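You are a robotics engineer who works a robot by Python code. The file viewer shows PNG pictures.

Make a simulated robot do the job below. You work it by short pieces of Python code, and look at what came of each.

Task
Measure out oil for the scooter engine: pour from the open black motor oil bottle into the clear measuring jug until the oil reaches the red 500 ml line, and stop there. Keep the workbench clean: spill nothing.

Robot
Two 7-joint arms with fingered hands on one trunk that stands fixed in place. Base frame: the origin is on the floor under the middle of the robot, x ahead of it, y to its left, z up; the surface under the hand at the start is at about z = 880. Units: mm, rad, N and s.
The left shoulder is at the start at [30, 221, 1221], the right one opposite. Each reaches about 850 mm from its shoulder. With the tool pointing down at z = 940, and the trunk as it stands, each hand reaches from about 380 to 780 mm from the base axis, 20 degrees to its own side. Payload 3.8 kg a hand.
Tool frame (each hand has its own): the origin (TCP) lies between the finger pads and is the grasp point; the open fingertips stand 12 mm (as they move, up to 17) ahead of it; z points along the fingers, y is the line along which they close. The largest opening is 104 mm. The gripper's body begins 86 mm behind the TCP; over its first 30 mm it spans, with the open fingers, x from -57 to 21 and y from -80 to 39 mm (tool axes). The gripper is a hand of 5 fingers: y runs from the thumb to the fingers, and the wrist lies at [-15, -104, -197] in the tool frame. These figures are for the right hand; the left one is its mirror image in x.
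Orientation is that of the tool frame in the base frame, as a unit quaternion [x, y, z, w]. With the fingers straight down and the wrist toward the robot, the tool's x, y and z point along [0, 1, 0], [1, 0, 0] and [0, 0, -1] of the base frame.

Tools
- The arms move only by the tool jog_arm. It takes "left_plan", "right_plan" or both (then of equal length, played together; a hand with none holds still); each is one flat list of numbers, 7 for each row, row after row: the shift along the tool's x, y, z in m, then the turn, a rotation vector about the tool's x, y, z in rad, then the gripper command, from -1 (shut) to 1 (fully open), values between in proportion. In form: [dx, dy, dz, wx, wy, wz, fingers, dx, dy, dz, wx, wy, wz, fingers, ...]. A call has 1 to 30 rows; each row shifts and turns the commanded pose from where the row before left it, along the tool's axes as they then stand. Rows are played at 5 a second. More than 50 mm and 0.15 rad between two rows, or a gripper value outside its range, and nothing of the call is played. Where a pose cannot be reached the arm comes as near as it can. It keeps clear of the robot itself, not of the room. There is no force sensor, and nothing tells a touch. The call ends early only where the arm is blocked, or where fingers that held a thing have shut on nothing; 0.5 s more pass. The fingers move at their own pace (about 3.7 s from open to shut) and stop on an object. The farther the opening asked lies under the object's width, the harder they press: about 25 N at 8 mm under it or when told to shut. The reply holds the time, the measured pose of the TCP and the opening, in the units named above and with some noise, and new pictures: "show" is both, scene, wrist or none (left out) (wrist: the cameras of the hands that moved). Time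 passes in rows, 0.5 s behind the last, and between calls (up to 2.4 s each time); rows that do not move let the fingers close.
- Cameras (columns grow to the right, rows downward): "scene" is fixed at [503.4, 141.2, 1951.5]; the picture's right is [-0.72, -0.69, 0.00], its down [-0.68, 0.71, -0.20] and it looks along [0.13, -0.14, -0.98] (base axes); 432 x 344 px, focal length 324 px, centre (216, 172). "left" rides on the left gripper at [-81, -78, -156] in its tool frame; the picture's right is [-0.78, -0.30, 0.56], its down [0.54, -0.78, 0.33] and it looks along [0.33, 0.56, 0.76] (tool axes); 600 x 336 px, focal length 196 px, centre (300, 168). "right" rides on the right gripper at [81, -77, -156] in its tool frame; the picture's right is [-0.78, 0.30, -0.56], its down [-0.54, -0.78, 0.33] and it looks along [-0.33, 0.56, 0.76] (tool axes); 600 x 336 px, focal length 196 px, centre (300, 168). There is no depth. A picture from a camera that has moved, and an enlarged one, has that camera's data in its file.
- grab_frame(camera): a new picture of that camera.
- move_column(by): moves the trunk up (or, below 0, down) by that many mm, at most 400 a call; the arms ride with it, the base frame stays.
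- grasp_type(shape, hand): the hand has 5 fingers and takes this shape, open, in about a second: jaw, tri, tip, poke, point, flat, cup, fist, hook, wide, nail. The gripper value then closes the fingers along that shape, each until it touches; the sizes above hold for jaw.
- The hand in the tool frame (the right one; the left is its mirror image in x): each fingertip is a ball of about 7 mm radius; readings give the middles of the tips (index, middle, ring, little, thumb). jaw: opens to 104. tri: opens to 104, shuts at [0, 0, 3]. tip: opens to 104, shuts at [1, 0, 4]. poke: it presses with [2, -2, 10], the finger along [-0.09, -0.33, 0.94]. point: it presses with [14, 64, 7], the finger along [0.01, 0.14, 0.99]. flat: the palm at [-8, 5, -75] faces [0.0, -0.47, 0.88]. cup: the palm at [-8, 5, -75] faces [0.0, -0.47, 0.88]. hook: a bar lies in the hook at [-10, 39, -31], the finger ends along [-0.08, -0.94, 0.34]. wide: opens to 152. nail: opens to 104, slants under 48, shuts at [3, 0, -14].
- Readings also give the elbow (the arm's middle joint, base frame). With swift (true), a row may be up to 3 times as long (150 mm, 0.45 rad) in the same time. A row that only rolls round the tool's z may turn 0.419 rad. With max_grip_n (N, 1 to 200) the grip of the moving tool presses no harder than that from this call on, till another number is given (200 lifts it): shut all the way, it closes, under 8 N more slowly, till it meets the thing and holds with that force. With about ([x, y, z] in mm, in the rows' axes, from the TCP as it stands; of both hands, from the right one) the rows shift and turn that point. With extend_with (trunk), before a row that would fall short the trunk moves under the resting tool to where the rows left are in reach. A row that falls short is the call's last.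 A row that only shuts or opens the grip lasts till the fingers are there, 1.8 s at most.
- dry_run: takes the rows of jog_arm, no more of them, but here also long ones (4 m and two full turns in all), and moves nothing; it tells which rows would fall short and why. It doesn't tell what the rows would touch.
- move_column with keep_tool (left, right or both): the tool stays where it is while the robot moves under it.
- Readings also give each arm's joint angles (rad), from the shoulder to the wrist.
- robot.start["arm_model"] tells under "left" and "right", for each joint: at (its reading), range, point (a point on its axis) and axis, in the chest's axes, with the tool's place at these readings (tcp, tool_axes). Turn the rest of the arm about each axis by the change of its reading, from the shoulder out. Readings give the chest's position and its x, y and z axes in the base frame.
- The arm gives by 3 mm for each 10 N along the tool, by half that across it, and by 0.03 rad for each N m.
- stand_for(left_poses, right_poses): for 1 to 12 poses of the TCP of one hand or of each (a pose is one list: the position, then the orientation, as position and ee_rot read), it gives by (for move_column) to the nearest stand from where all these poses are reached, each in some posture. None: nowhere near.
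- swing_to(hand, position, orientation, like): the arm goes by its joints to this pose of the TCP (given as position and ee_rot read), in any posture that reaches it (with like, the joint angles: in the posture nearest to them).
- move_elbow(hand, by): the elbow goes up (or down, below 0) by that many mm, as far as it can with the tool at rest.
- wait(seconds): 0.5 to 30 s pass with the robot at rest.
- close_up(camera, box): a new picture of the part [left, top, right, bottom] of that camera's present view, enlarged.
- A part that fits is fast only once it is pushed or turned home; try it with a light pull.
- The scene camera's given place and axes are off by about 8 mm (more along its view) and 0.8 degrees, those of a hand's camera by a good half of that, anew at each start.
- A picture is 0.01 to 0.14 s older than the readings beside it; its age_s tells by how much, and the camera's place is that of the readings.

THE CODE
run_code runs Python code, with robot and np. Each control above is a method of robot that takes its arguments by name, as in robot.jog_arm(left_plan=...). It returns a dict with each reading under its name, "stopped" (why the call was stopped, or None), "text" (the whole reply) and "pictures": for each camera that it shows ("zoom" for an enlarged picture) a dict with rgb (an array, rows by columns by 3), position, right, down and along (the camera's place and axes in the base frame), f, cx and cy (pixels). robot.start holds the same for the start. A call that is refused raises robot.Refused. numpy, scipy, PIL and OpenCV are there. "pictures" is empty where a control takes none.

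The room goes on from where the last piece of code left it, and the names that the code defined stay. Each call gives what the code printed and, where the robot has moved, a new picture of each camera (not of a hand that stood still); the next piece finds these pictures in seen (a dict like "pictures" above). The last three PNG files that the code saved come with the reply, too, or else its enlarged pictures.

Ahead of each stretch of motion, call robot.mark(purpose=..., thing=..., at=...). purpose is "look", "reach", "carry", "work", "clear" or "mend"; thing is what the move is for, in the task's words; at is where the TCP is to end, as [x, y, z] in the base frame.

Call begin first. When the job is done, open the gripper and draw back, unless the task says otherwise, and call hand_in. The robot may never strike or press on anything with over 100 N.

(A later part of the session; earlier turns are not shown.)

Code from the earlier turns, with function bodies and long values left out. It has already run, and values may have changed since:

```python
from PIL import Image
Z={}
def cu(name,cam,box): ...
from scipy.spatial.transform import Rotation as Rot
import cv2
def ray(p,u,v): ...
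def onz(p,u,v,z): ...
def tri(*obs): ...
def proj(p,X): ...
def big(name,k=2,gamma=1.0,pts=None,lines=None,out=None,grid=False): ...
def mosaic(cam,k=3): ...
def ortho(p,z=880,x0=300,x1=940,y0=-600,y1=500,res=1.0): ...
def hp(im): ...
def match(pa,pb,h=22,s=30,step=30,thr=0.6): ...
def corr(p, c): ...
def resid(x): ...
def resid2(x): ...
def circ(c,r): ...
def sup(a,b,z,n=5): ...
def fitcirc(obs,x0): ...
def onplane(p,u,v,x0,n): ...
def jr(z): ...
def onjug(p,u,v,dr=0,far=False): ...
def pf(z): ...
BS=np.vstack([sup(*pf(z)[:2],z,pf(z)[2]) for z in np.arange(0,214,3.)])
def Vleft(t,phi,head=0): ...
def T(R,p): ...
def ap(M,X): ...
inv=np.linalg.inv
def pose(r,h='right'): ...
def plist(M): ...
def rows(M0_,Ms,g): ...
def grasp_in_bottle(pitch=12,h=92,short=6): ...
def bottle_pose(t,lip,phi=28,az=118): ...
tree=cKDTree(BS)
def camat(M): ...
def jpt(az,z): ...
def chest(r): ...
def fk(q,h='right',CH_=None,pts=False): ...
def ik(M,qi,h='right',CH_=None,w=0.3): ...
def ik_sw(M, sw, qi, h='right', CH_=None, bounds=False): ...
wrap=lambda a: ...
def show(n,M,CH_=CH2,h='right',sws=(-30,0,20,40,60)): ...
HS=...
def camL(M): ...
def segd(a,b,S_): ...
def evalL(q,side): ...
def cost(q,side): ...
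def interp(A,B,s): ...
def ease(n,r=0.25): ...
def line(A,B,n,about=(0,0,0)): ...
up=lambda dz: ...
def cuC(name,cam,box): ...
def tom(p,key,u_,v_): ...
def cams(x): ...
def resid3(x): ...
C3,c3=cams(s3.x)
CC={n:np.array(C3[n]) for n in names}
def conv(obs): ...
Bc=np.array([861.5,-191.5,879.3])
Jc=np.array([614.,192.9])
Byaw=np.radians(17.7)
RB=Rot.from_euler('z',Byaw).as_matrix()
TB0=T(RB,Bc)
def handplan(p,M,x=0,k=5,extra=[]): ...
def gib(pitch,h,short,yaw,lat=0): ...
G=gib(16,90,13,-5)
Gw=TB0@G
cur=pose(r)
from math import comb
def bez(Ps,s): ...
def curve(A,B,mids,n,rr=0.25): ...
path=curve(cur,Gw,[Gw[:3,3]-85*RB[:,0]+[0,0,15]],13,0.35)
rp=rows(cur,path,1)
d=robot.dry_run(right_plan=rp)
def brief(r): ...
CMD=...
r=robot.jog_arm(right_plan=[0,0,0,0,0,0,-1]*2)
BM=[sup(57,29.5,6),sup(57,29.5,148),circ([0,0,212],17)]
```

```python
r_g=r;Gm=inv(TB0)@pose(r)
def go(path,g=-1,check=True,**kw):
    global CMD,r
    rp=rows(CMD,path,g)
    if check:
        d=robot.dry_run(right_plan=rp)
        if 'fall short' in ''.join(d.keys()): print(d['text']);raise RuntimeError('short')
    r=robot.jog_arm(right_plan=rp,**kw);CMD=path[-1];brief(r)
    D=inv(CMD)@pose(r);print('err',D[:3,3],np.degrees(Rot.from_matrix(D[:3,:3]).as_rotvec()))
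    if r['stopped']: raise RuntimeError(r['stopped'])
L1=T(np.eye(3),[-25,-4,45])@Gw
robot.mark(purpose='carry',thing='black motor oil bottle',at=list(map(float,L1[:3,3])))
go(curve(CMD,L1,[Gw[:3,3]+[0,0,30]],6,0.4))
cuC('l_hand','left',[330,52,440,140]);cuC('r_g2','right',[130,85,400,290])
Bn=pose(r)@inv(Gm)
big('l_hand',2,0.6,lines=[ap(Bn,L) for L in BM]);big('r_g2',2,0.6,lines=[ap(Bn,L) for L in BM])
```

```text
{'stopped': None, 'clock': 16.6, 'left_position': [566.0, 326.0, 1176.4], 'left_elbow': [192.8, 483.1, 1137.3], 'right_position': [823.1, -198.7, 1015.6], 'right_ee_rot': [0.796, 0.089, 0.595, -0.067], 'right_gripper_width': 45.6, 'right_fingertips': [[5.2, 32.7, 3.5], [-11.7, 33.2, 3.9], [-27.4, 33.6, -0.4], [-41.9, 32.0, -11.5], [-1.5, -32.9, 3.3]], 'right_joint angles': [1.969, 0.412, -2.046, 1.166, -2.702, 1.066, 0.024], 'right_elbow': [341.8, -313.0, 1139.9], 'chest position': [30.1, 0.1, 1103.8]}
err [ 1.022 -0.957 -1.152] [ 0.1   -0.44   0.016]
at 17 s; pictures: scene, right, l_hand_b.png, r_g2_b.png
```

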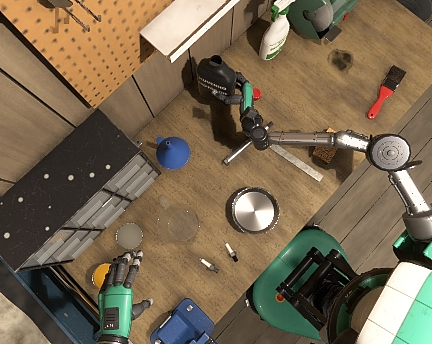

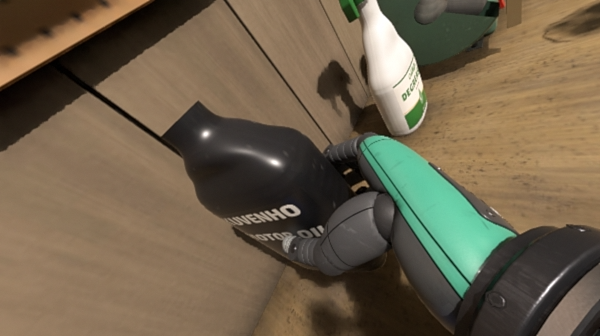

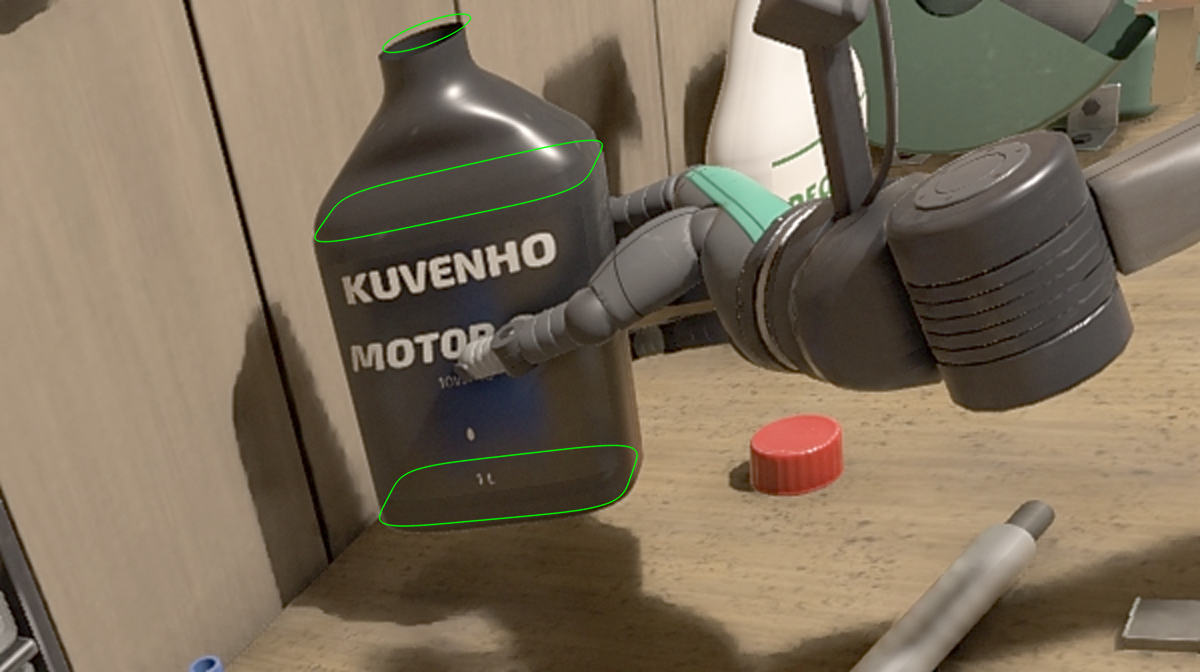

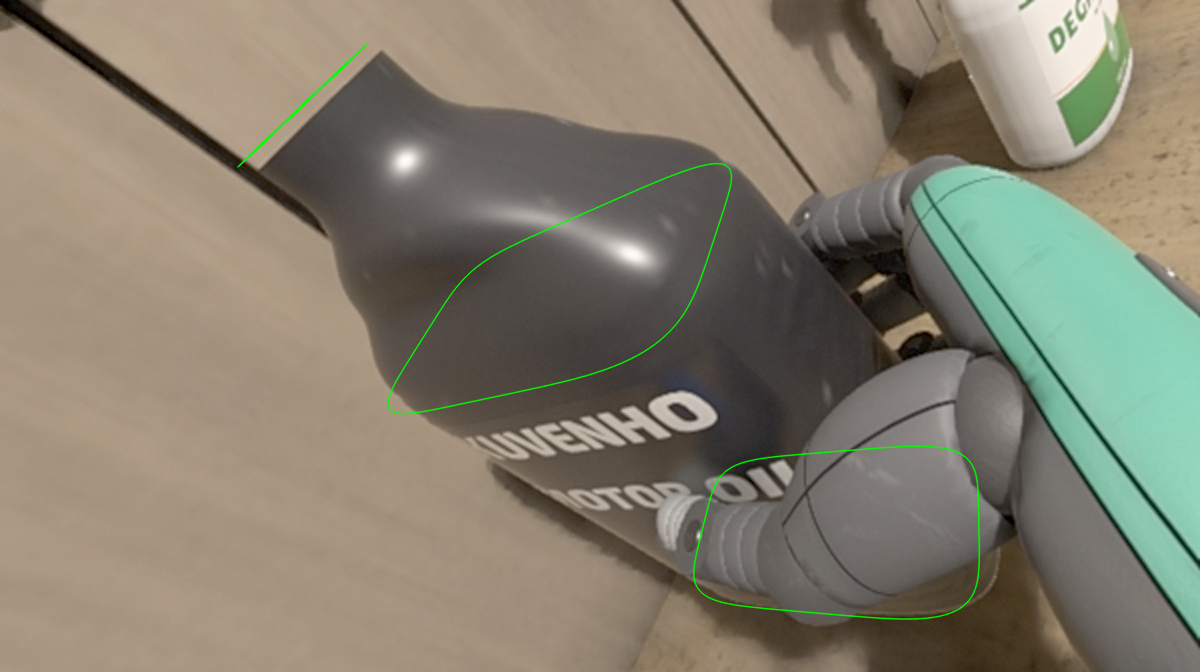

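```python
ZR=1025.5;ZT=879.3
def jr(z): return 49.3+10*(z-ZT)/(ZR-ZT)
PHI,AZ=42,116;u=np.array([np.cos(np.radians(AZ)),np.sin(np.radians(AZ))])
rim=circ([*Jc,ZR],60)
jugp=np.vstack([circ([*Jc,z],jr(z)+1) for z in (900,940,980,1005,ZR)]+[[[Jc[0]+d_,Jc[1]-.15*d_+e,z] for d_ in (70,90,105) for e in (-12,12) for z in (940,980,1020)]])
funp=np.vstack([circ([810,45.6,z],rr) for z,rr in [(885,56),(920,35),(960,10),(1005,7)]])
cabp=np.array([[x,120,z] for x in (788,820,860) for z in range(880,1185,15)])
def clear(B):
    M=B@Gm;H=ap(M,HS[:,:3]);Bi=inv(B)
    return [round(tree.query(ap(Bi,o))[0].min()) for o in (jugp,funp,cabp)]+[round(ap(B,BS)[:,2].min()),round((np.linalg.norm(H[:,None]-jugp[None],axis=2)-HS[:,3:4]).min())]
hs={}
for t in (55,60,65,70,75,80,85,90):
    for h in range(15,140):
        B=bottle_pose(t,[*(Jc-14*u),ZR+h],PHI,AZ)
        if tree.query(ap(inv(B),rim))[0].min()>11: break
    hs[t]=h;print(t,h,int(Vleft(t,PHI)),clear(B))
def pourB(t): return bottle_pose(t,[*(Jc-14*u),ZR+np.polyval(np.polyfit(list(hs),list(hs.values()),2),t)],PHI,AZ)
B1=L1@inv(Gm);B2=pourB(58)
def carry(Ba,Bb,t_end,n):
    out=[];pa=(Ba@Gm)[:3,3];pb=(Bb@Gm)[:3,3]
    Rup=bottle_pose(0,[0,0,0],PHI,AZ)
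    tilt=Rot.from_matrix(Rup[:3,:3].T@Bb[:3,:3]).as_rotvec()
    for s in ease(n,0.35):
        R=interp(Ba,Rup,s)[:3,:3]@Rot.from_rotvec(tilt*s**2.2).as_matrix()
        out.append(T(R@Gm[:3,:3],bez([pa,pa+[-70,20,35],pb+[25,-90,0],pb],s)))
    return out
cpath=carry(B1,B2,58,26)
for M in cpath[::2]+cpath[-1:]: print(M[:3,3].round(),clear(M@inv(Gm)))
print(np.linalg.norm(np.reshape(rows(CMD,cpath,-1),(-1,7))[:,3:6],axis=1).max())
print(robot.dry_run(right_plan=rows(CMD,cpath+[pourB(t)@Gm for t in (70,80,92)],-1))['text'][:300])
```

```text
55 87 1028 [11, 60, 70, 964, 44]
60 79 995 [12, 55, 69, 970, 51]
65 72 948 [12, 52, 70, 978, 57]
70 65 879 [11, 52, 70, 986, 62]
75 59 767 [11, 55, 70, 996, 67]
80 53 618 [11, 59, 70, 1007, 72]
85 47 456 [11, 66, 69, 1019, 75]
90 41 299 [11, 73, 70, 1031, 78]
[ 823. -199. 1015.] [350, 161, 276, 926, 220]
[ 816. -196. 1018.] [345, 156, 272, 929, 225]
[ 802. -189. 1025.] [331, 147, 262, 936, 231]
[ 784. -174. 1032.] [307, 132, 242, 942, 235]
[ 764. -151. 1040.] [276, 114, 213, 948, 236]
[ 744. -123. 1047.] [239, 97, 178, 952, 214]
[ 726.  -92. 1052.] [200, 80, 141, 954, 181]
[ 709.  -58. 1057.] [159, 71, 108, 955, 147]
[ 694.  -24. 1060.] [117, 63, 83, 956, 116]
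[ 681.   10. 1062.] [75, 60, 69, 958, 88]
[ 671.   38. 1063.] [43, 61, 72, 961, 67]
[ 665.   57. 1064.] [22, 58, 71, 965, 54]
[ 662.   67. 1064.] [13, 57, 70, 967, 49]
[ 662.   68. 1064.] [11, 57, 70, 968, 48]
0.0933952115630785
every row is in reach
right fingertips at the last pose, as now bent (base frame): [[682.0, 79.0, 1118.0], [686.0, 63.0, 1122.0], [687.0, 48.0, 1128.0], [679.0, 32.0, 1136.0], [648.0, 54.0, 1067.0]]
at 17 s; pictures: scene
```

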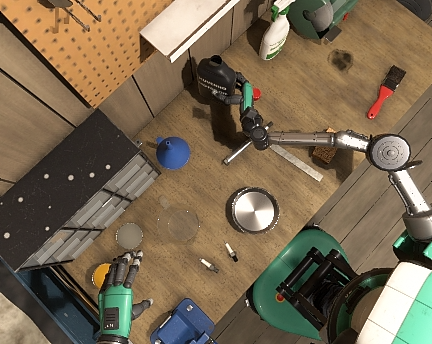

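```python
B2=up(5)@pourB(56)
cpath=carry(B1,B2,56,26)
robot.mark(purpose='carry',thing='black motor oil bottle',at=list(map(float,cpath[-1][:3,3])))
go(cpath)
def views():
    cuC('s_p','scene',[140,140,250,250]);cuC('l_p','left',[300,100,450,260]);cuC('r_p','right',[0,80,440,336])
    Bn=pose(r)@inv(Gm);Ls=[ap(Bn,L) for L in BM]+[circ([*Jc,ZR],59)]
    big('s_p',3,0.6,lines=Ls);big('l_p',2,0.7,lines=Ls);big('r_p',2,0.7,lines=Ls)
views()
```

```text
{'stopped': None, 'clock': 22.0, 'left_position': [565.7, 326.4, 1176.3], 'left_elbow': [192.8, 483.1, 1137.3], 'right_position': [660.2, 69.7, 1067.3], 'right_ee_rot': [0.627, 0.652, 0.414, 0.097], 'right_gripper_width': 44.5, 'right_fingertips': [[6.2, 31.3, 4.0], [-10.4, 32.2, 4.2], [-27.9, 32.4, 0.1], [-42.9, 30.4, -12.2], [0.7, -35.1, 2.6]], 'right_joint angles': [2.388, 0.281, -2.189, 1.758, -2.798, 0.916, -0.674], 'right_elbow': [309.9, -278.4, 1249.3], 'chest position': [29.8, 0.4, 1103.7]}
err [ 0.211 -0.721 -0.202] [ 0.174  0.073 -0.048]
at 22 s; pictures: scene, right, s_p_b.png, l_p_b.png, r_p_b.png
```

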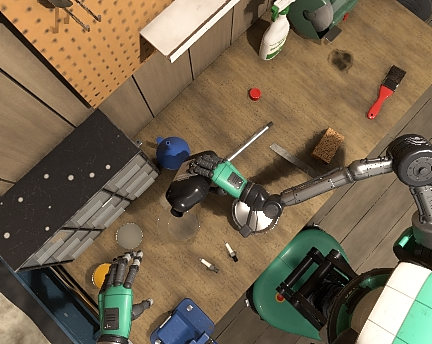

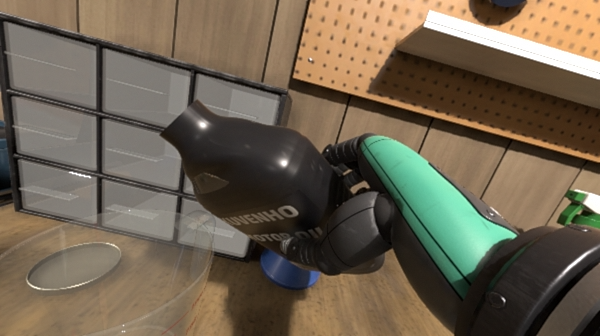

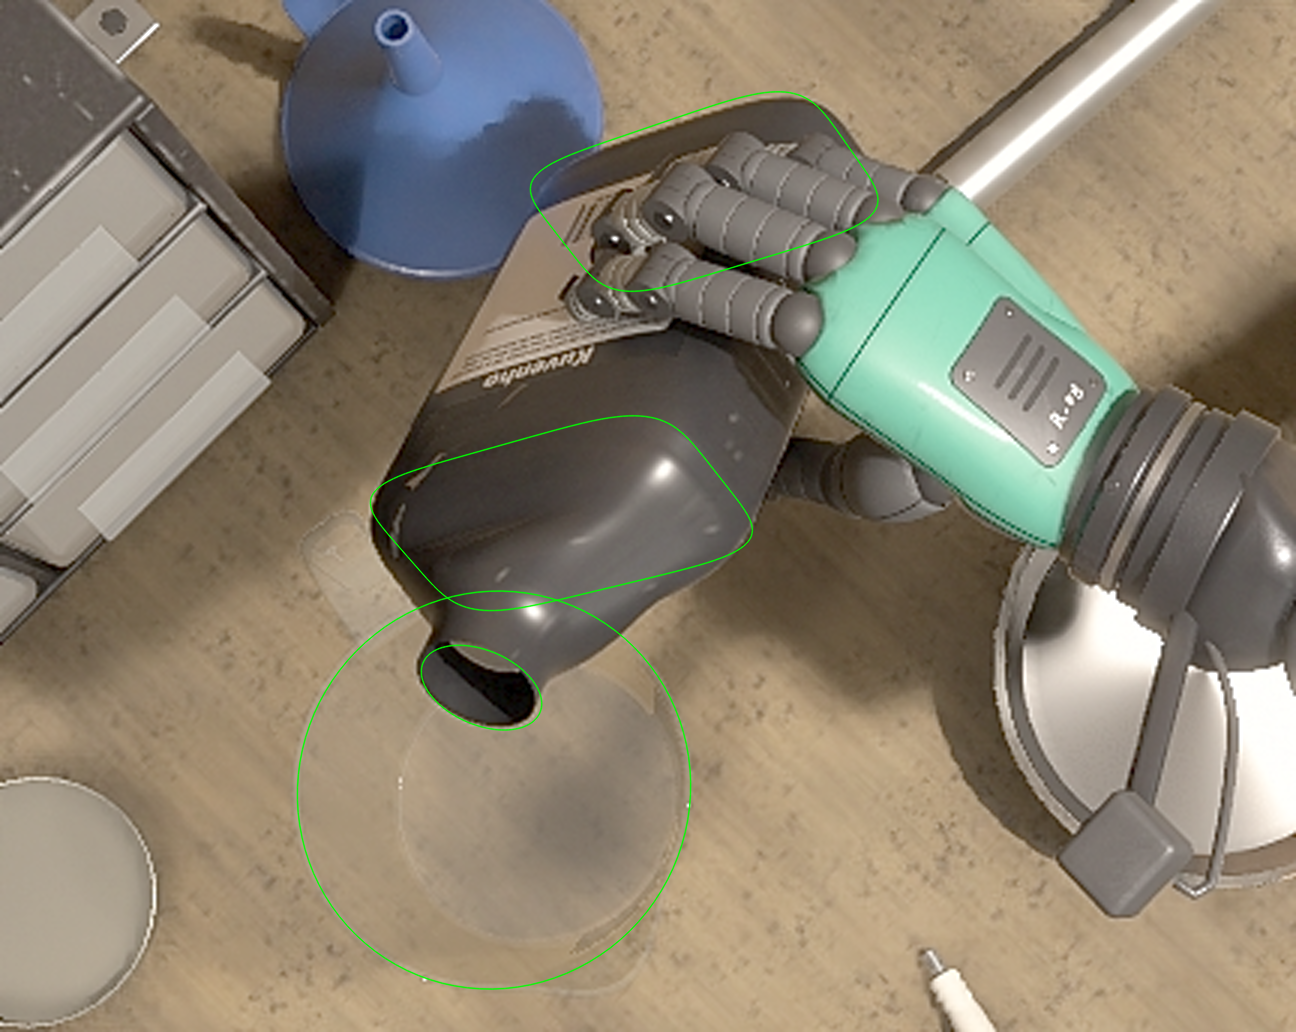

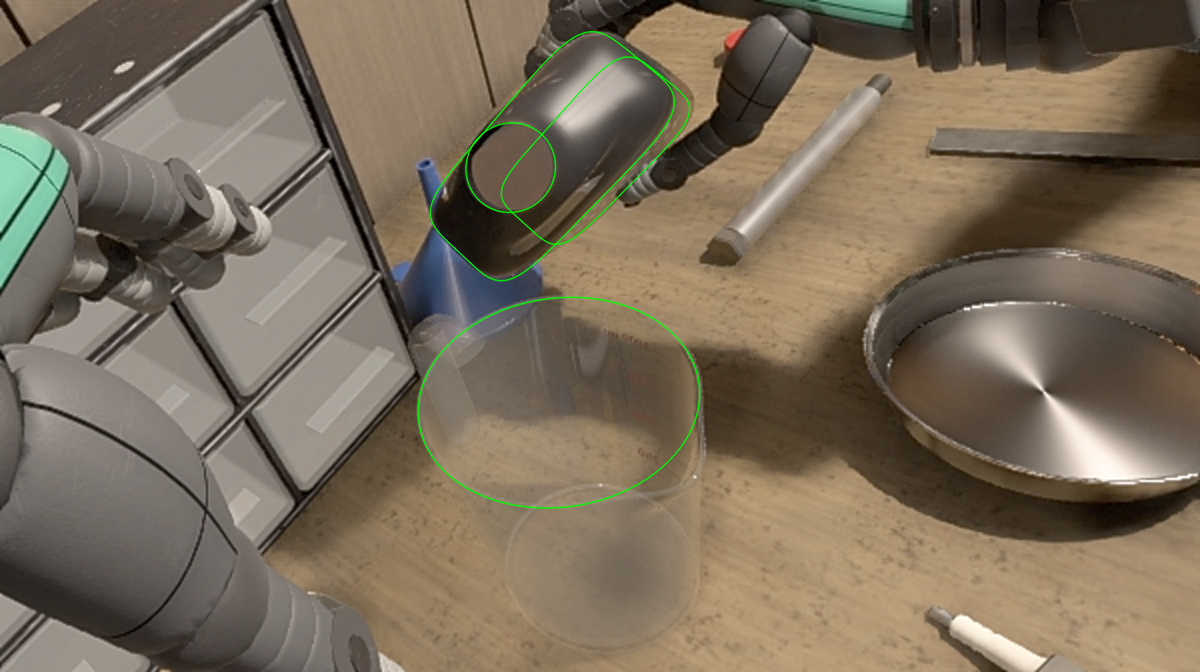

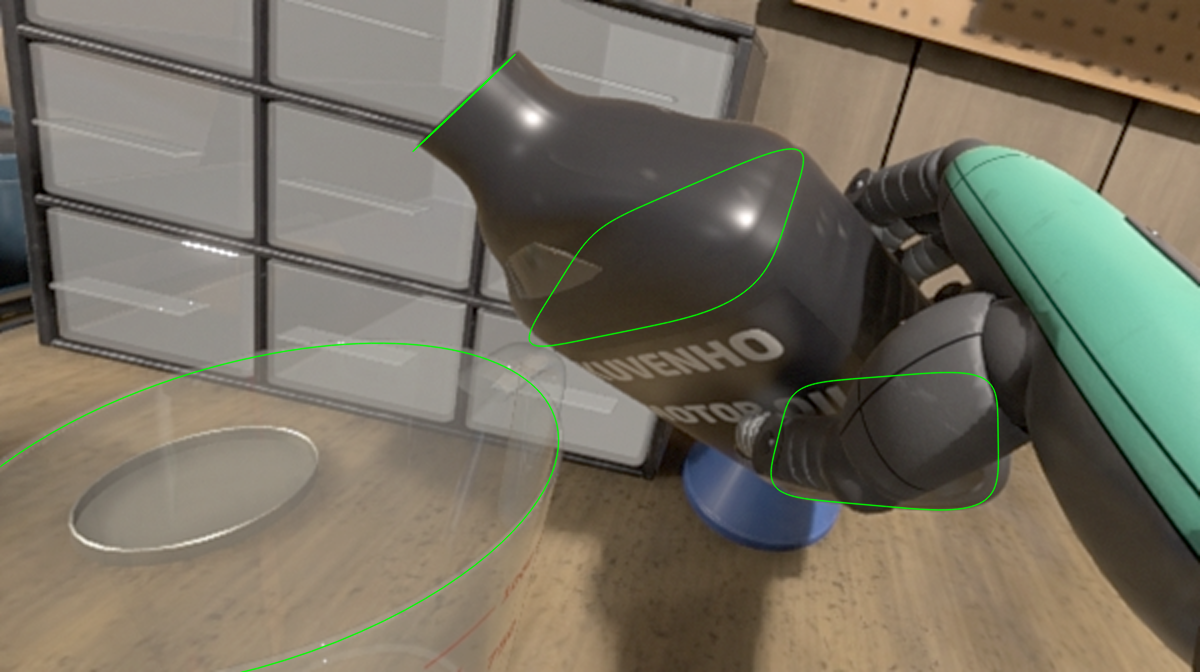

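```python
def tpath(t0,t1,n,extra=(0,0),prof_=None):
    ss=ease(n,0.25) if prof_ is None else prof_
    return [up(extra[0]+(extra[1]-extra[0])*s)@pourB(t0+(t1-t0)*s)@Gm for s in ss]
v=np.array([.6,1.3,1.8,1.9,1.8,1.6,1.4,1.2,1.0,.9,.8,.7,.6,.6,.5,.5,.4,.4]);ss=np.cumsum(v)/v.sum()
path=tpath(56,74,18,(5,0),ss)
robot.mark(purpose='work',thing='pour oil into the measuring jug',at=list(map(float,path[-1][:3,3])))
go(path);tilt=74
def views2():
    cuC('l_p','left',[322,135,422,260]);cuC('r_p','right',[0,80,440,336]);cuC('s_p','scene',[145,185,212,252])
    big('s_p',2,0.7);big('l_p',2,0.7);big('r_p',2,0.7)
views2()
```

```text
{'stopped': None, 'clock': 26.0, 'left_position': [565.7, 326.5, 1176.3], 'left_elbow': [192.8, 483.1, 1137.3], 'right_position': [663.6, 61.2, 1077.0], 'right_ee_rot': [0.577, 0.696, 0.362, 0.228], 'right_gripper_width': 43.2, 'right_fingertips': [[5.2, 29.7, 3.7], [-12.5, 29.9, 3.7], [-28.5, 30.4, 0.1], [-42.2, 28.1, -12.0], [0.4, -36.0, 3.9]], 'right_joint angles': [2.435, 0.232, -2.238, 1.752, -2.827, 0.958, -0.887], 'right_elbow': [307.5, -267.3, 1262.8], 'chest position': [29.6, 0.5, 1104.2]}
err [ 0.282 -0.168 -1.533] [ 0.09   0.267 -0.025]
at 27 s; pictures: scene, right, s_p_b.png, l_p_b.png, r_p_b.png
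```

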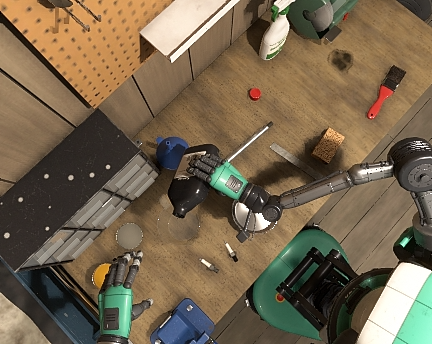

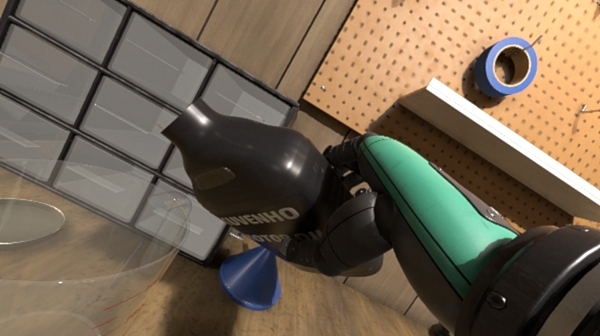

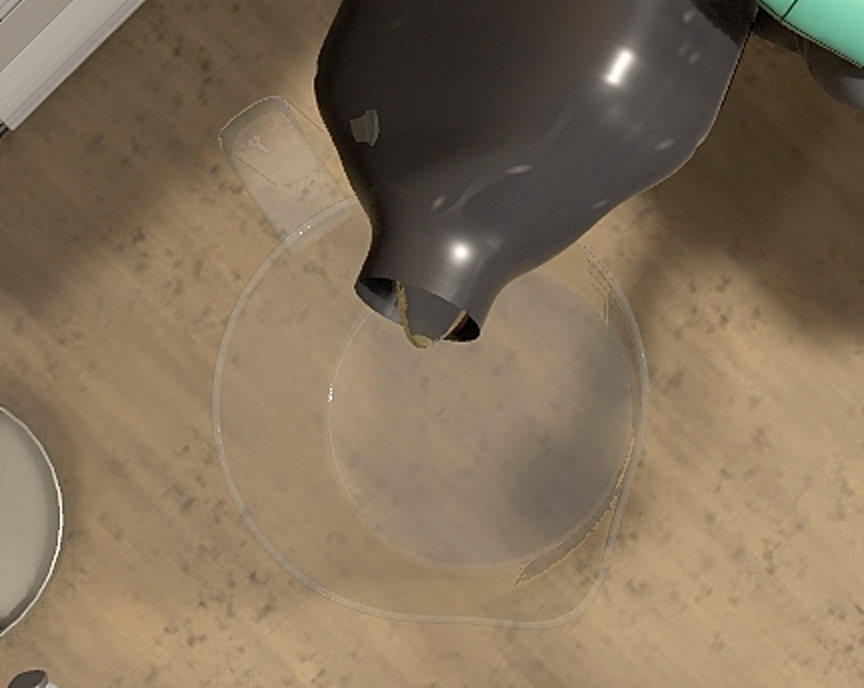

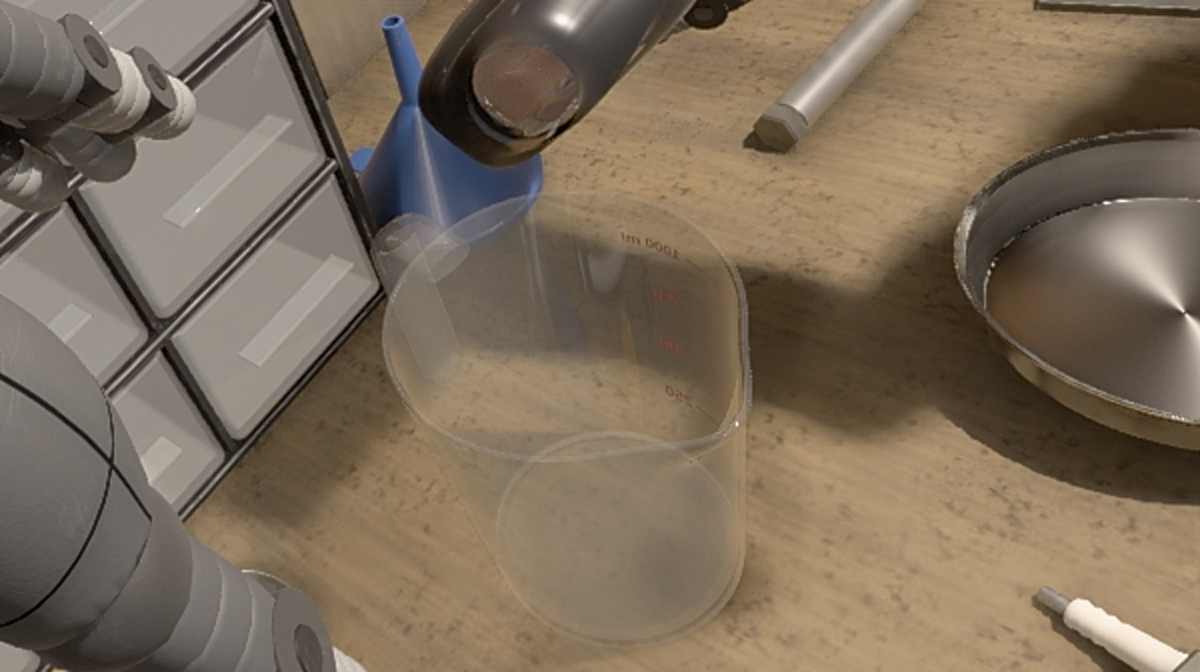

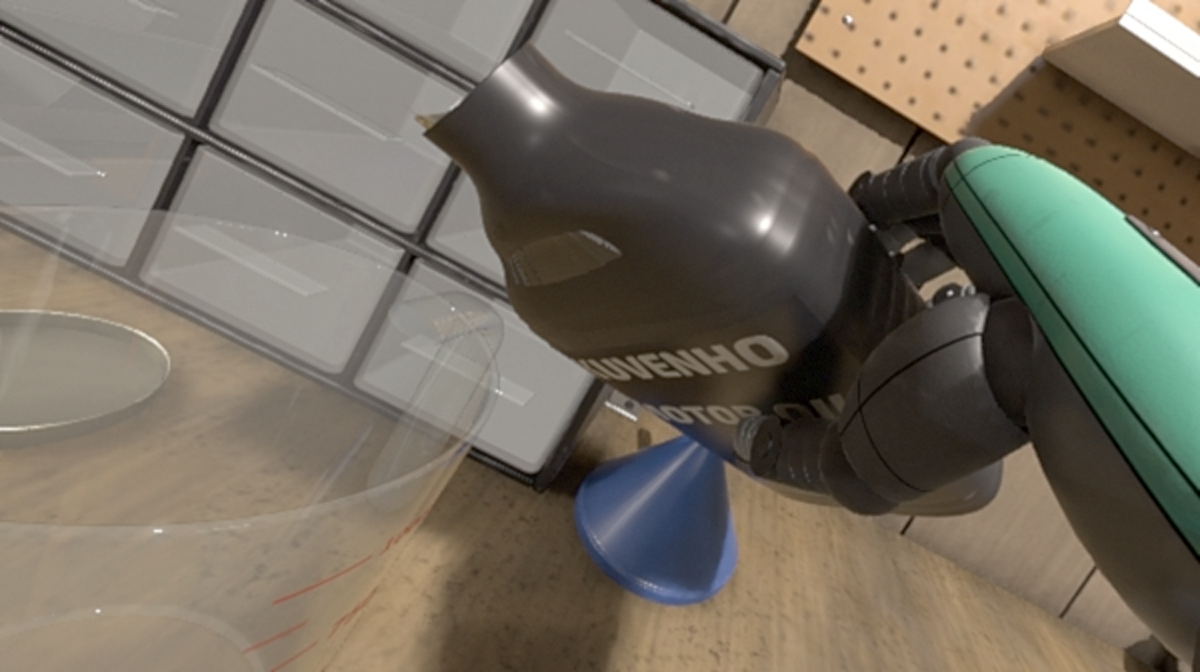

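```python
path=tpath(74,78,9)
robot.mark(purpose='work',thing='pour oil into the measuring jug',at=list(map(float,path[-1][:3,3])))
go(path);tilt=78
views2()
```

```text
{'stopped': None, 'clock': 29.9, 'left_position': [565.8, 326.5, 1176.3], 'left_elbow': [192.8, 483.1, 1137.3], 'right_position': [663.5, 61.6, 1080.0], 'right_ee_rot': [0.564, 0.704, 0.348, 0.255], 'right_gripper_width': 43.2, 'right_fingertips': [[5.2, 29.7, 3.7], [-12.5, 29.9, 3.7], [-28.5, 30.4, 0.1], [-42.2, 28.1, -12.0], [0.4, -36.0, 3.9]], 'right_joint angles': [2.456, 0.216, -2.251, 1.752, -2.824, 0.962, -0.93], 'right_elbow': [303.7, -261.1, 1266.2], 'chest position': [29.6, 0.5, 1104.2]}
err [ 0.956 -0.859 -1.071] [ 0.28   0.361 -0.016]
at 31 s; pictures: scene, right, s_p_b.png, l_p_b.png, r_p_b.png
```

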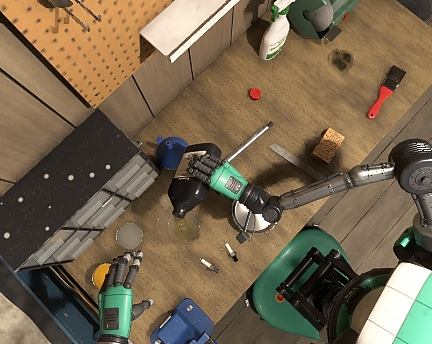

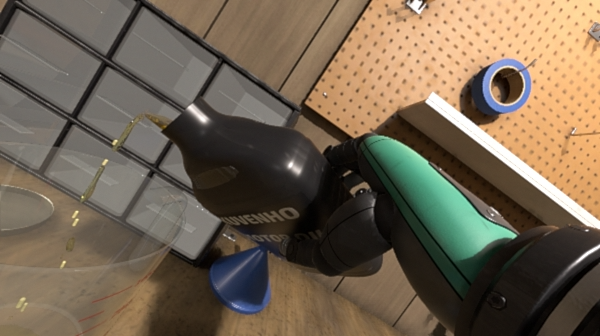

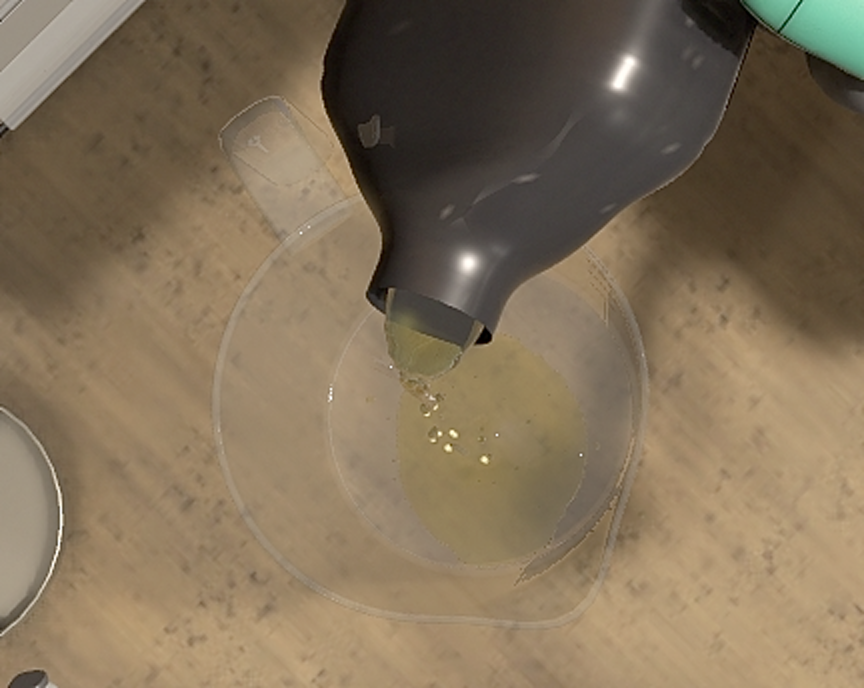

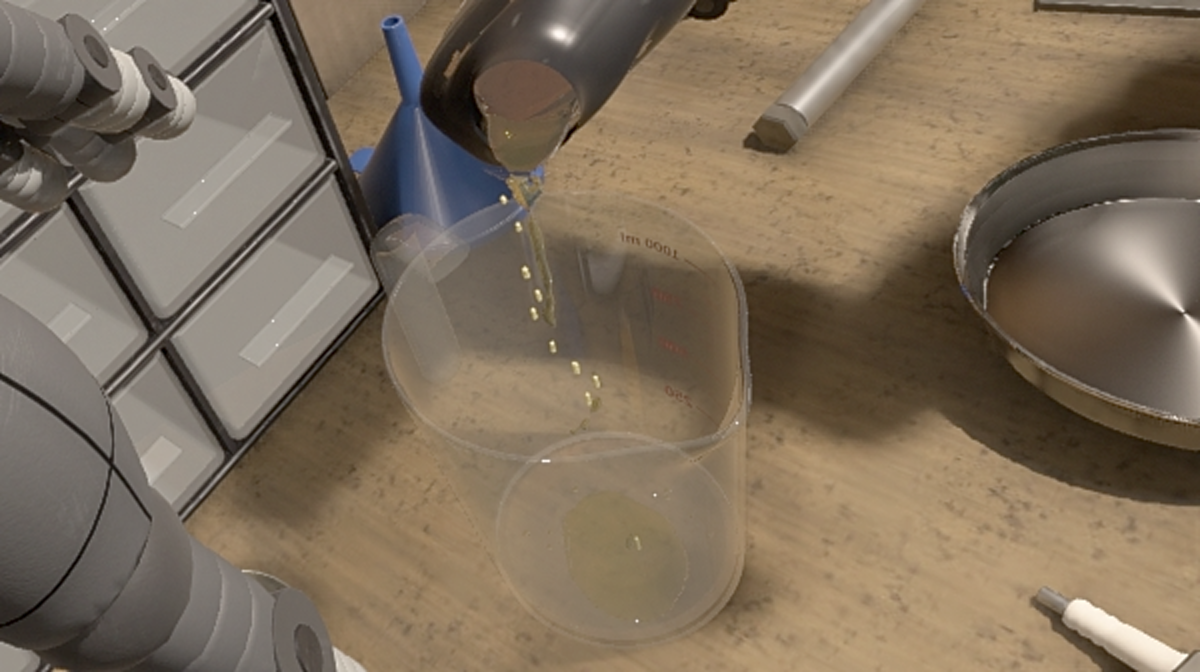

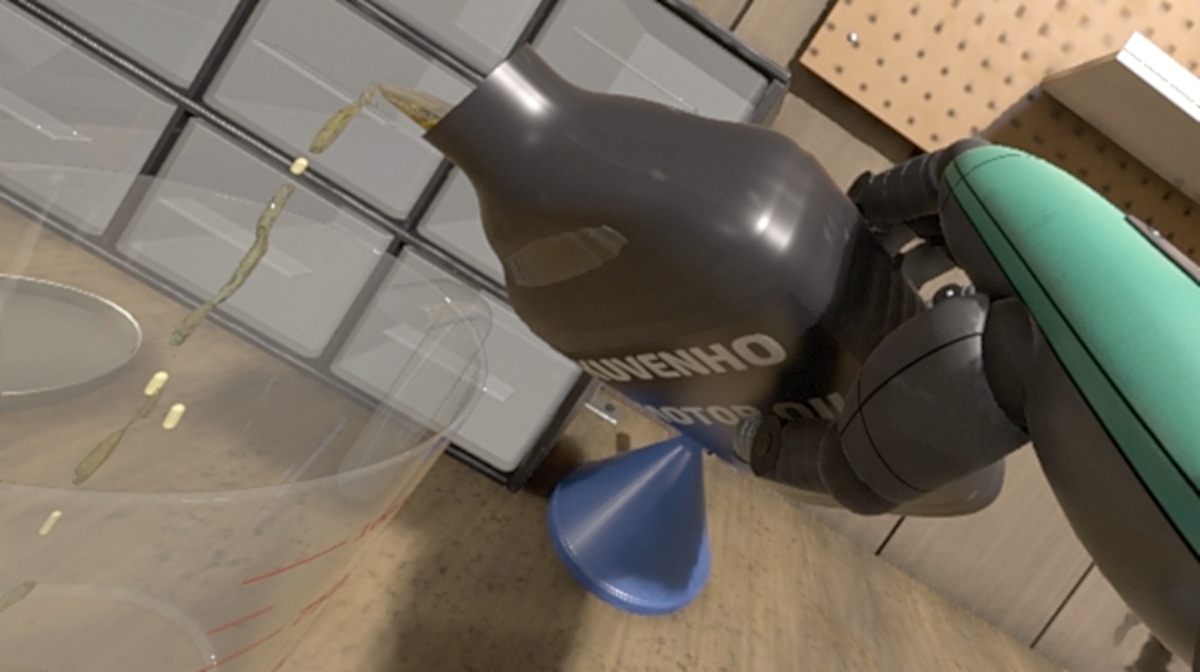

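```python
hp_=np.polyfit(list(hs),list(hs.values()),2)
def pourB(t): return bottle_pose(t,[*(Jc-np.interp(t,[78,84],[14,19])*u),ZR+np.polyval(hp_,t)],PHI,AZ)
path=tpath(78,83,14)
print(clear(pourB(83)),clear(pourB(90)),clear(pourB(94)))
robot.mark(purpose='work',thing='pour oil into the measuring jug',at=list(map(float,path[-1][:3,3])))
import time;t0=time.time()
go(path);tilt=83
views2(); print(time.time()-t0)
```

```text
[13, 63, 70, 1014, 78] [14, 74, 70, 1031, 83] [14, 80, 70, 1031, 85]
{'stopped': None, 'clock': 35.4, 'left_position': [565.6, 326.5, 1176.3], 'left_elbow': [192.8, 483.1, 1137.3], 'right_position': [666.0, 57.8, 1085.4], 'right_ee_rot': [0.548, 0.712, 0.331, 0.29], 'right_gripper_width': 43.2, 'right_fingertips': [[5.2, 29.7, 3.7], [-12.5, 29.9, 3.7], [-28.5, 30.4, 0.1], [-42.2, 28.1, -12.0], [0.4, -36.0, 3.9]], 'right_joint angles': [2.442, 0.236, -2.224, 1.752, -2.841, 0.981, -1.04], 'right_elbow': [306.0, -268.1, 1262.4], 'chest position': [29.8, 0.5, 1103.5]}
err [ 0.31  -0.109 -0.718] [0.325 0.349 0.104]
77.15720868110657
at 36 s; pictures: scene, right, s_p_b.png, l_p_b.png, r_p_b.png
```

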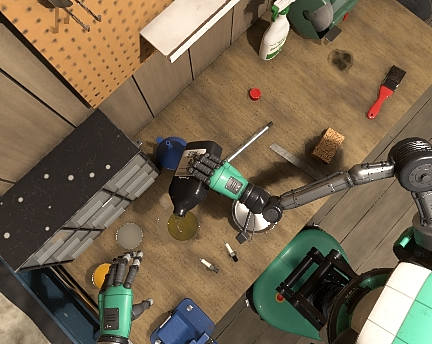

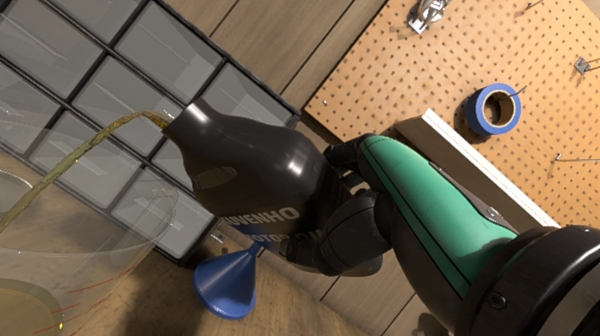

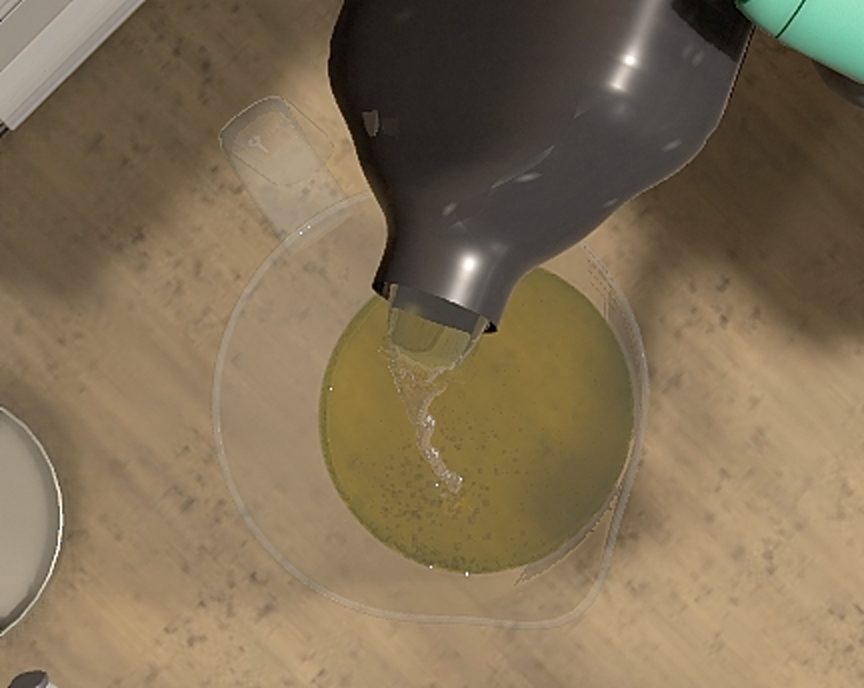

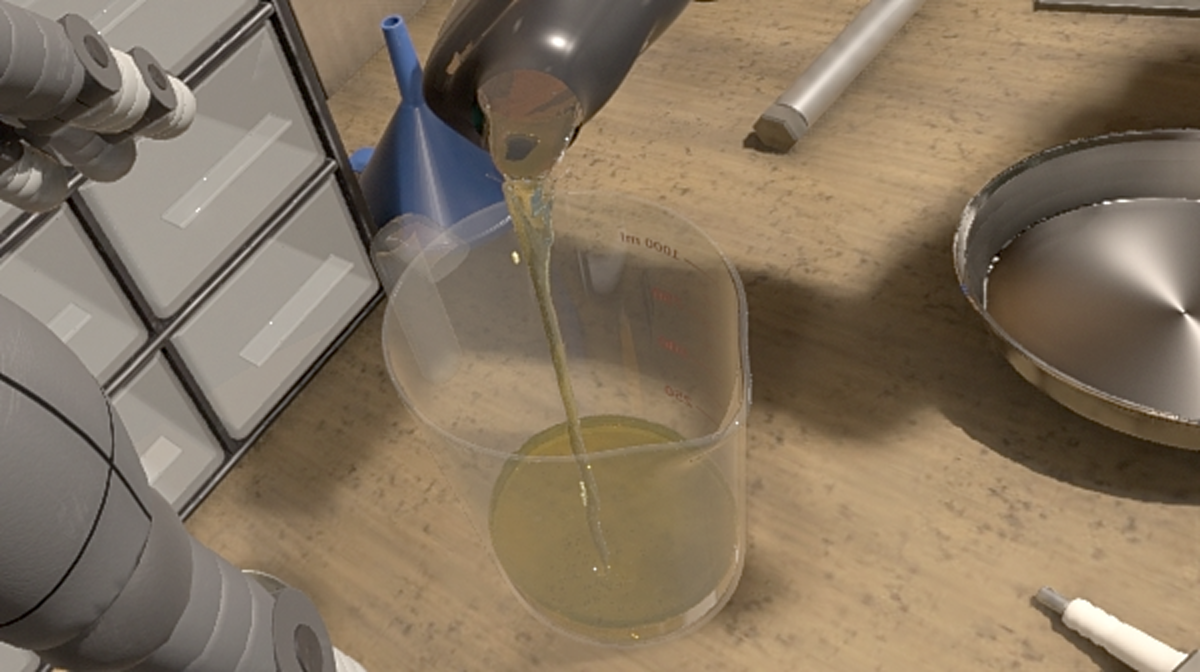

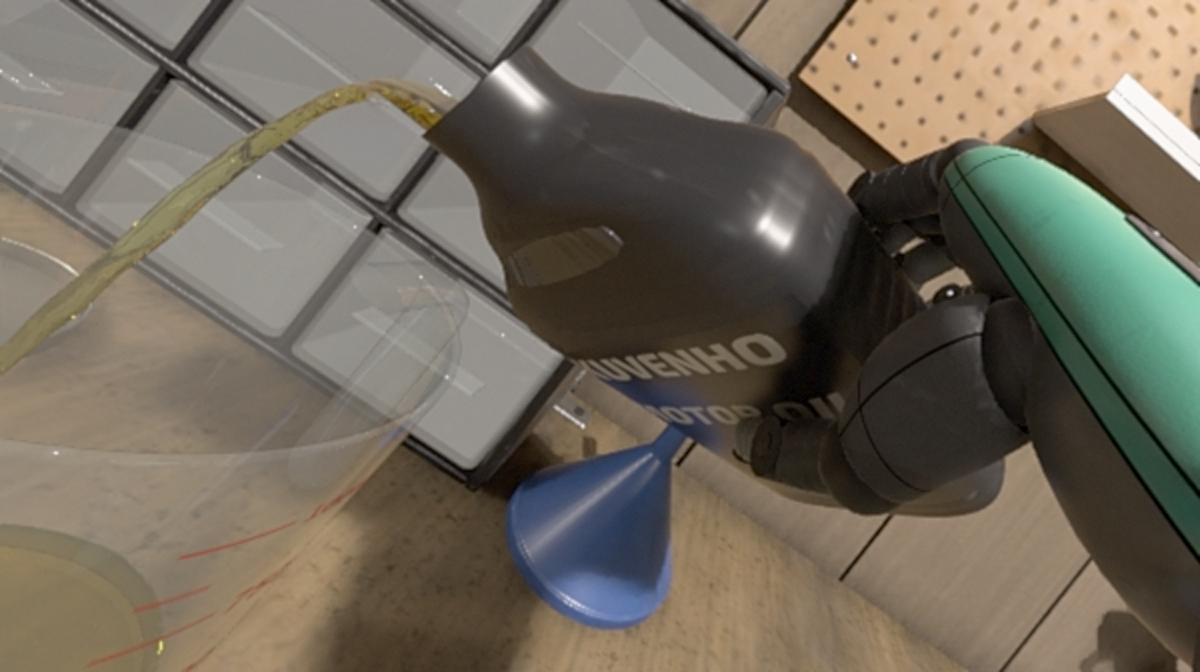

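```python
zm=[onjug(c3['l2'],*tom(Z['l_jug2'],'l2',a/2,b/2)[1:],far=True) for a,b in [(726,323),(720,260),(714,195),(709,129)]]
print(zm)
ZM=np.array([z[0][2] for z in zm]);VP=np.polyfit(ZM,[250,500,750,1000],2)
LP={k:np.array(Z['l_p'][k]) for k in ('position','right','down','along')}
def level(p):
    p=dict(p);p.update(LP)
    im=cv2.GaussianBlur(p['rgb'].astype(np.float32),(0,0),0.8)
    Y=(im[...,1]-im[...,2])/(im[...,1]+im[...,2]+10)
    zs=np.arange(884,975,0.25);azs=np.radians(np.r_[np.arange(-98,-58,2.)])
    A,Zz=np.meshgrid(azs,zs);rr=jr(Zz)-1.7
    uv=proj(p,np.c_[(Jc[0]+rr*np.cos(A)).ravel(),(Jc[1]+rr*np.sin(A)).ravel(),Zz.ravel()]).reshape(A.shape+(2,)).astype(np.float32)-.5
    y=np.median(cv2.remap(Y,uv[...,0],uv[...,1],cv2.INTER_LINEAR),1)
    k=8;dd=np.array([y[i-k:i].mean()-y[i:i+k].mean() for i in range(k,len(y)-k)])
    i=dd.argmax();z=zs[i+k];return z,np.polyval(VP,z),dd[i],p
LOG=[]
def meas(save='lv'):
    q=robot.close_up(camera='left',box=[330,180,420,255]);p=corr(q['pictures']['zoom'],CC['left'])
    z,Vv,s_,p=level(p);LOG.append((q.get('clock',r['clock']),tilt,z,Vv));print('level',LOG[-1],round(float(s_),3))
    if save: big(p,2,0.7,lines=[circ([*Jc,z],jr(z)-1.7)[84:92],circ([*Jc,ZM[1]],jr(ZM[1]))[77:82]],out=save)
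    return Vv
print('stored',level(Z['l_p'])[:3])
v1=meas('lv1')
if v1<260:
    path=tpath(83,85,7);go(path,check=False);tilt=85
    meas('lv2')
```

```text
[(array([600.206, 142.776, 918.583]), np.float64(-105.38666355782904)), (array([600.009, 140.745, 948.001]), np.float64(-105.01629954757941)), (array([599.749, 138.822, 976.146]), np.float64(-104.76317961818711)), (array([ 599.116,  137.099, 1002.873]), np.float64(-104.93476652939538))]
stored (np.float64(898.75), np.float64(89.38713501201653), np.float32(0.053885072))
level (35.4, 83, np.float64(906.0), np.float64(147.45920638614268)) 0.055
{'stopped': None, 'clock': 41.6, 'left_position': [565.6, 326.4, 1176.4], 'left_elbow': [192.8, 483.1, 1137.3], 'right_position': [665.9, 56.9, 1087.1], 'right_ee_rot': [0.542, 0.714, 0.323, 0.304], 'right_gripper_width': 43.2, 'right_fingertips': [[5.2, 29.7, 3.7], [-12.5, 29.9, 3.7], [-28.5, 30.4, 0.1], [-42.2, 28.1, -12.0], [0.4, -36.0, 3.9]], 'right_joint angles': [2.45, 0.227, -2.231, 1.752, -2.841, 0.984, -1.061], 'right_elbow': [304.6, -266.1, 1265.2], 'chest position': [29.7, 0.5, 1103.5]}
err [-0.136 -0.689 -0.764] [0.414 0.215 0.218]
level (41.6, 85, np.float64(908.5), np.float64(167.66875318769405)) 0.056
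at 42 s; pictures: scene, right, lv1.png, lv2.png
```

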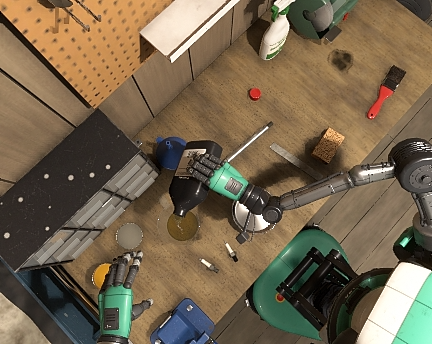

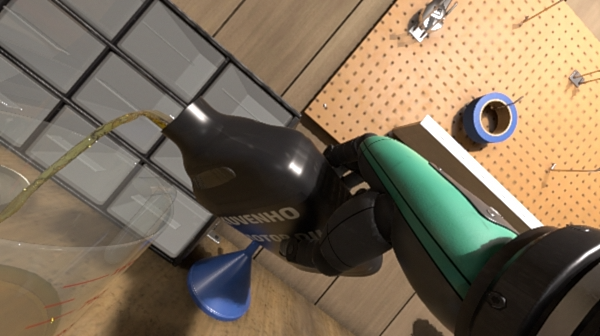

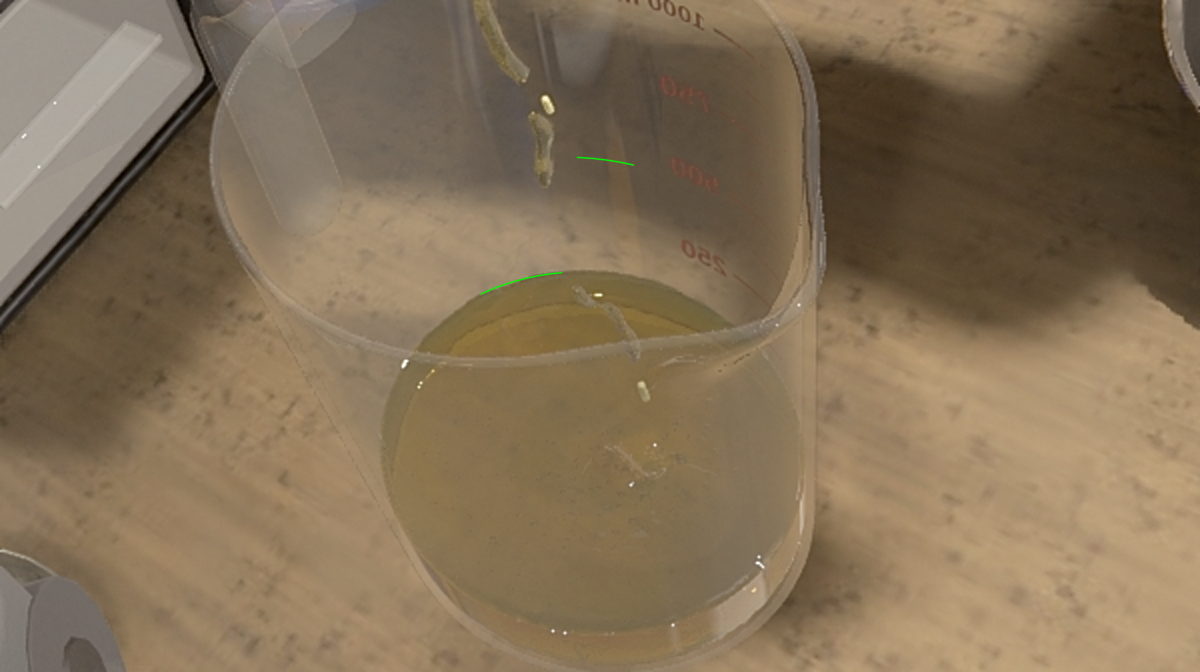

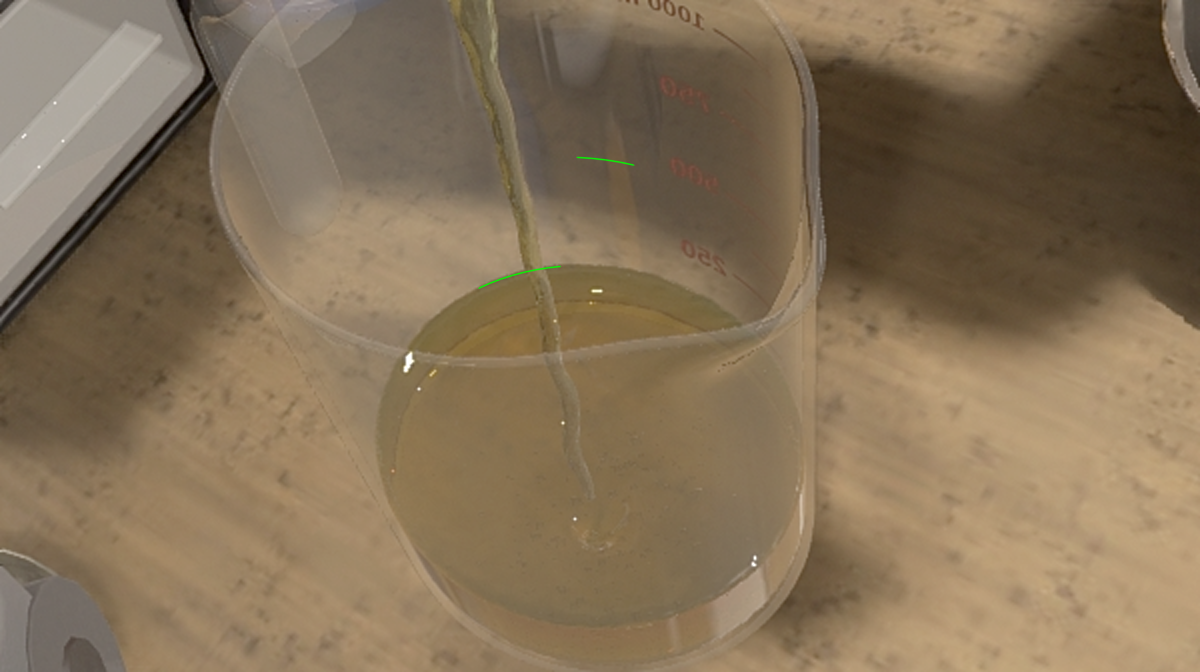

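```python
def pourB(t): return bottle_pose(t,[*(Jc-np.interp(t,[78,84,85,89],[14,19,19,23])*u),ZR+np.polyval(hp_,t)],PHI,AZ)
print(robot.dry_run(right_plan=rows(CMD,[pourB(t)@Gm for t in (88,91,94,97,100)],-1))['text'][:250])
robot.mark(purpose='work',thing='pour oil into the measuring jug',at=list(map(float,(pourB(91)@Gm)[:3,3])))
def step(t1,n,save='lv'):
    global tilt,CMD,r
    path=tpath(tilt,t1,n,prof_=np.arange(1,n+1)/n)
    r=robot.jog_arm(right_plan=rows(CMD,path,-1));CMD=path[-1];tilt=t1
    if r['stopped']: print(r['text']);raise RuntimeError(r['stopped'])
    return meas(save)
v=step(88,19,'lv1')
if v<330: v=step(90.5,17,'lv2')
brief(r)
cuC('s_p','scene',[145,185,212,252]);big('s_p',2,0.7)
```

```text
every row is in reach
right fingertips at the last pose, as now bent (base frame): [[681.0, 77.0, 1123.0], [685.0, 62.0, 1129.0], [684.0, 47.0, 1137.0], [676.0, 33.0, 1146.0], [649.0, 48.0, 1074.0]]
level (49.0, 88, np.float64(919.75), np.float64(259.78381416352784)) 0.045
level (53.4, 90.5, np.float64(928.0), np.float64(328.5538432627467)) 0.047
{'stopped': None, 'clock': 53.4, 'left_position': [564.9, 325.7, 1176.4], 'left_elbow': [195.4, 483.3, 1136.2], 'right_position': [666.3, 55.5, 1091.9], 'right_ee_rot': [0.52, 0.721, 0.303, 0.344], 'right_gripper_width': 43.2, 'right_fingertips': [[5.2, 29.7, 3.7], [-12.5, 29.9, 3.7], [-28.5, 30.4, 0.1], [-42.2, 28.1, -12.0], [0.4, -36.0, 3.9]], 'right_joint angles': [2.452, 0.229, -2.224, 1.756, -2.859, 0.998, -1.154], 'right_elbow': [302.8, -266.3, 1262.7], 'chest position': [28.3, 0.2, 1103.9]}
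at 55 s; pictures: scene, right, lv1.png, lv2.png, s_p_b.png
```

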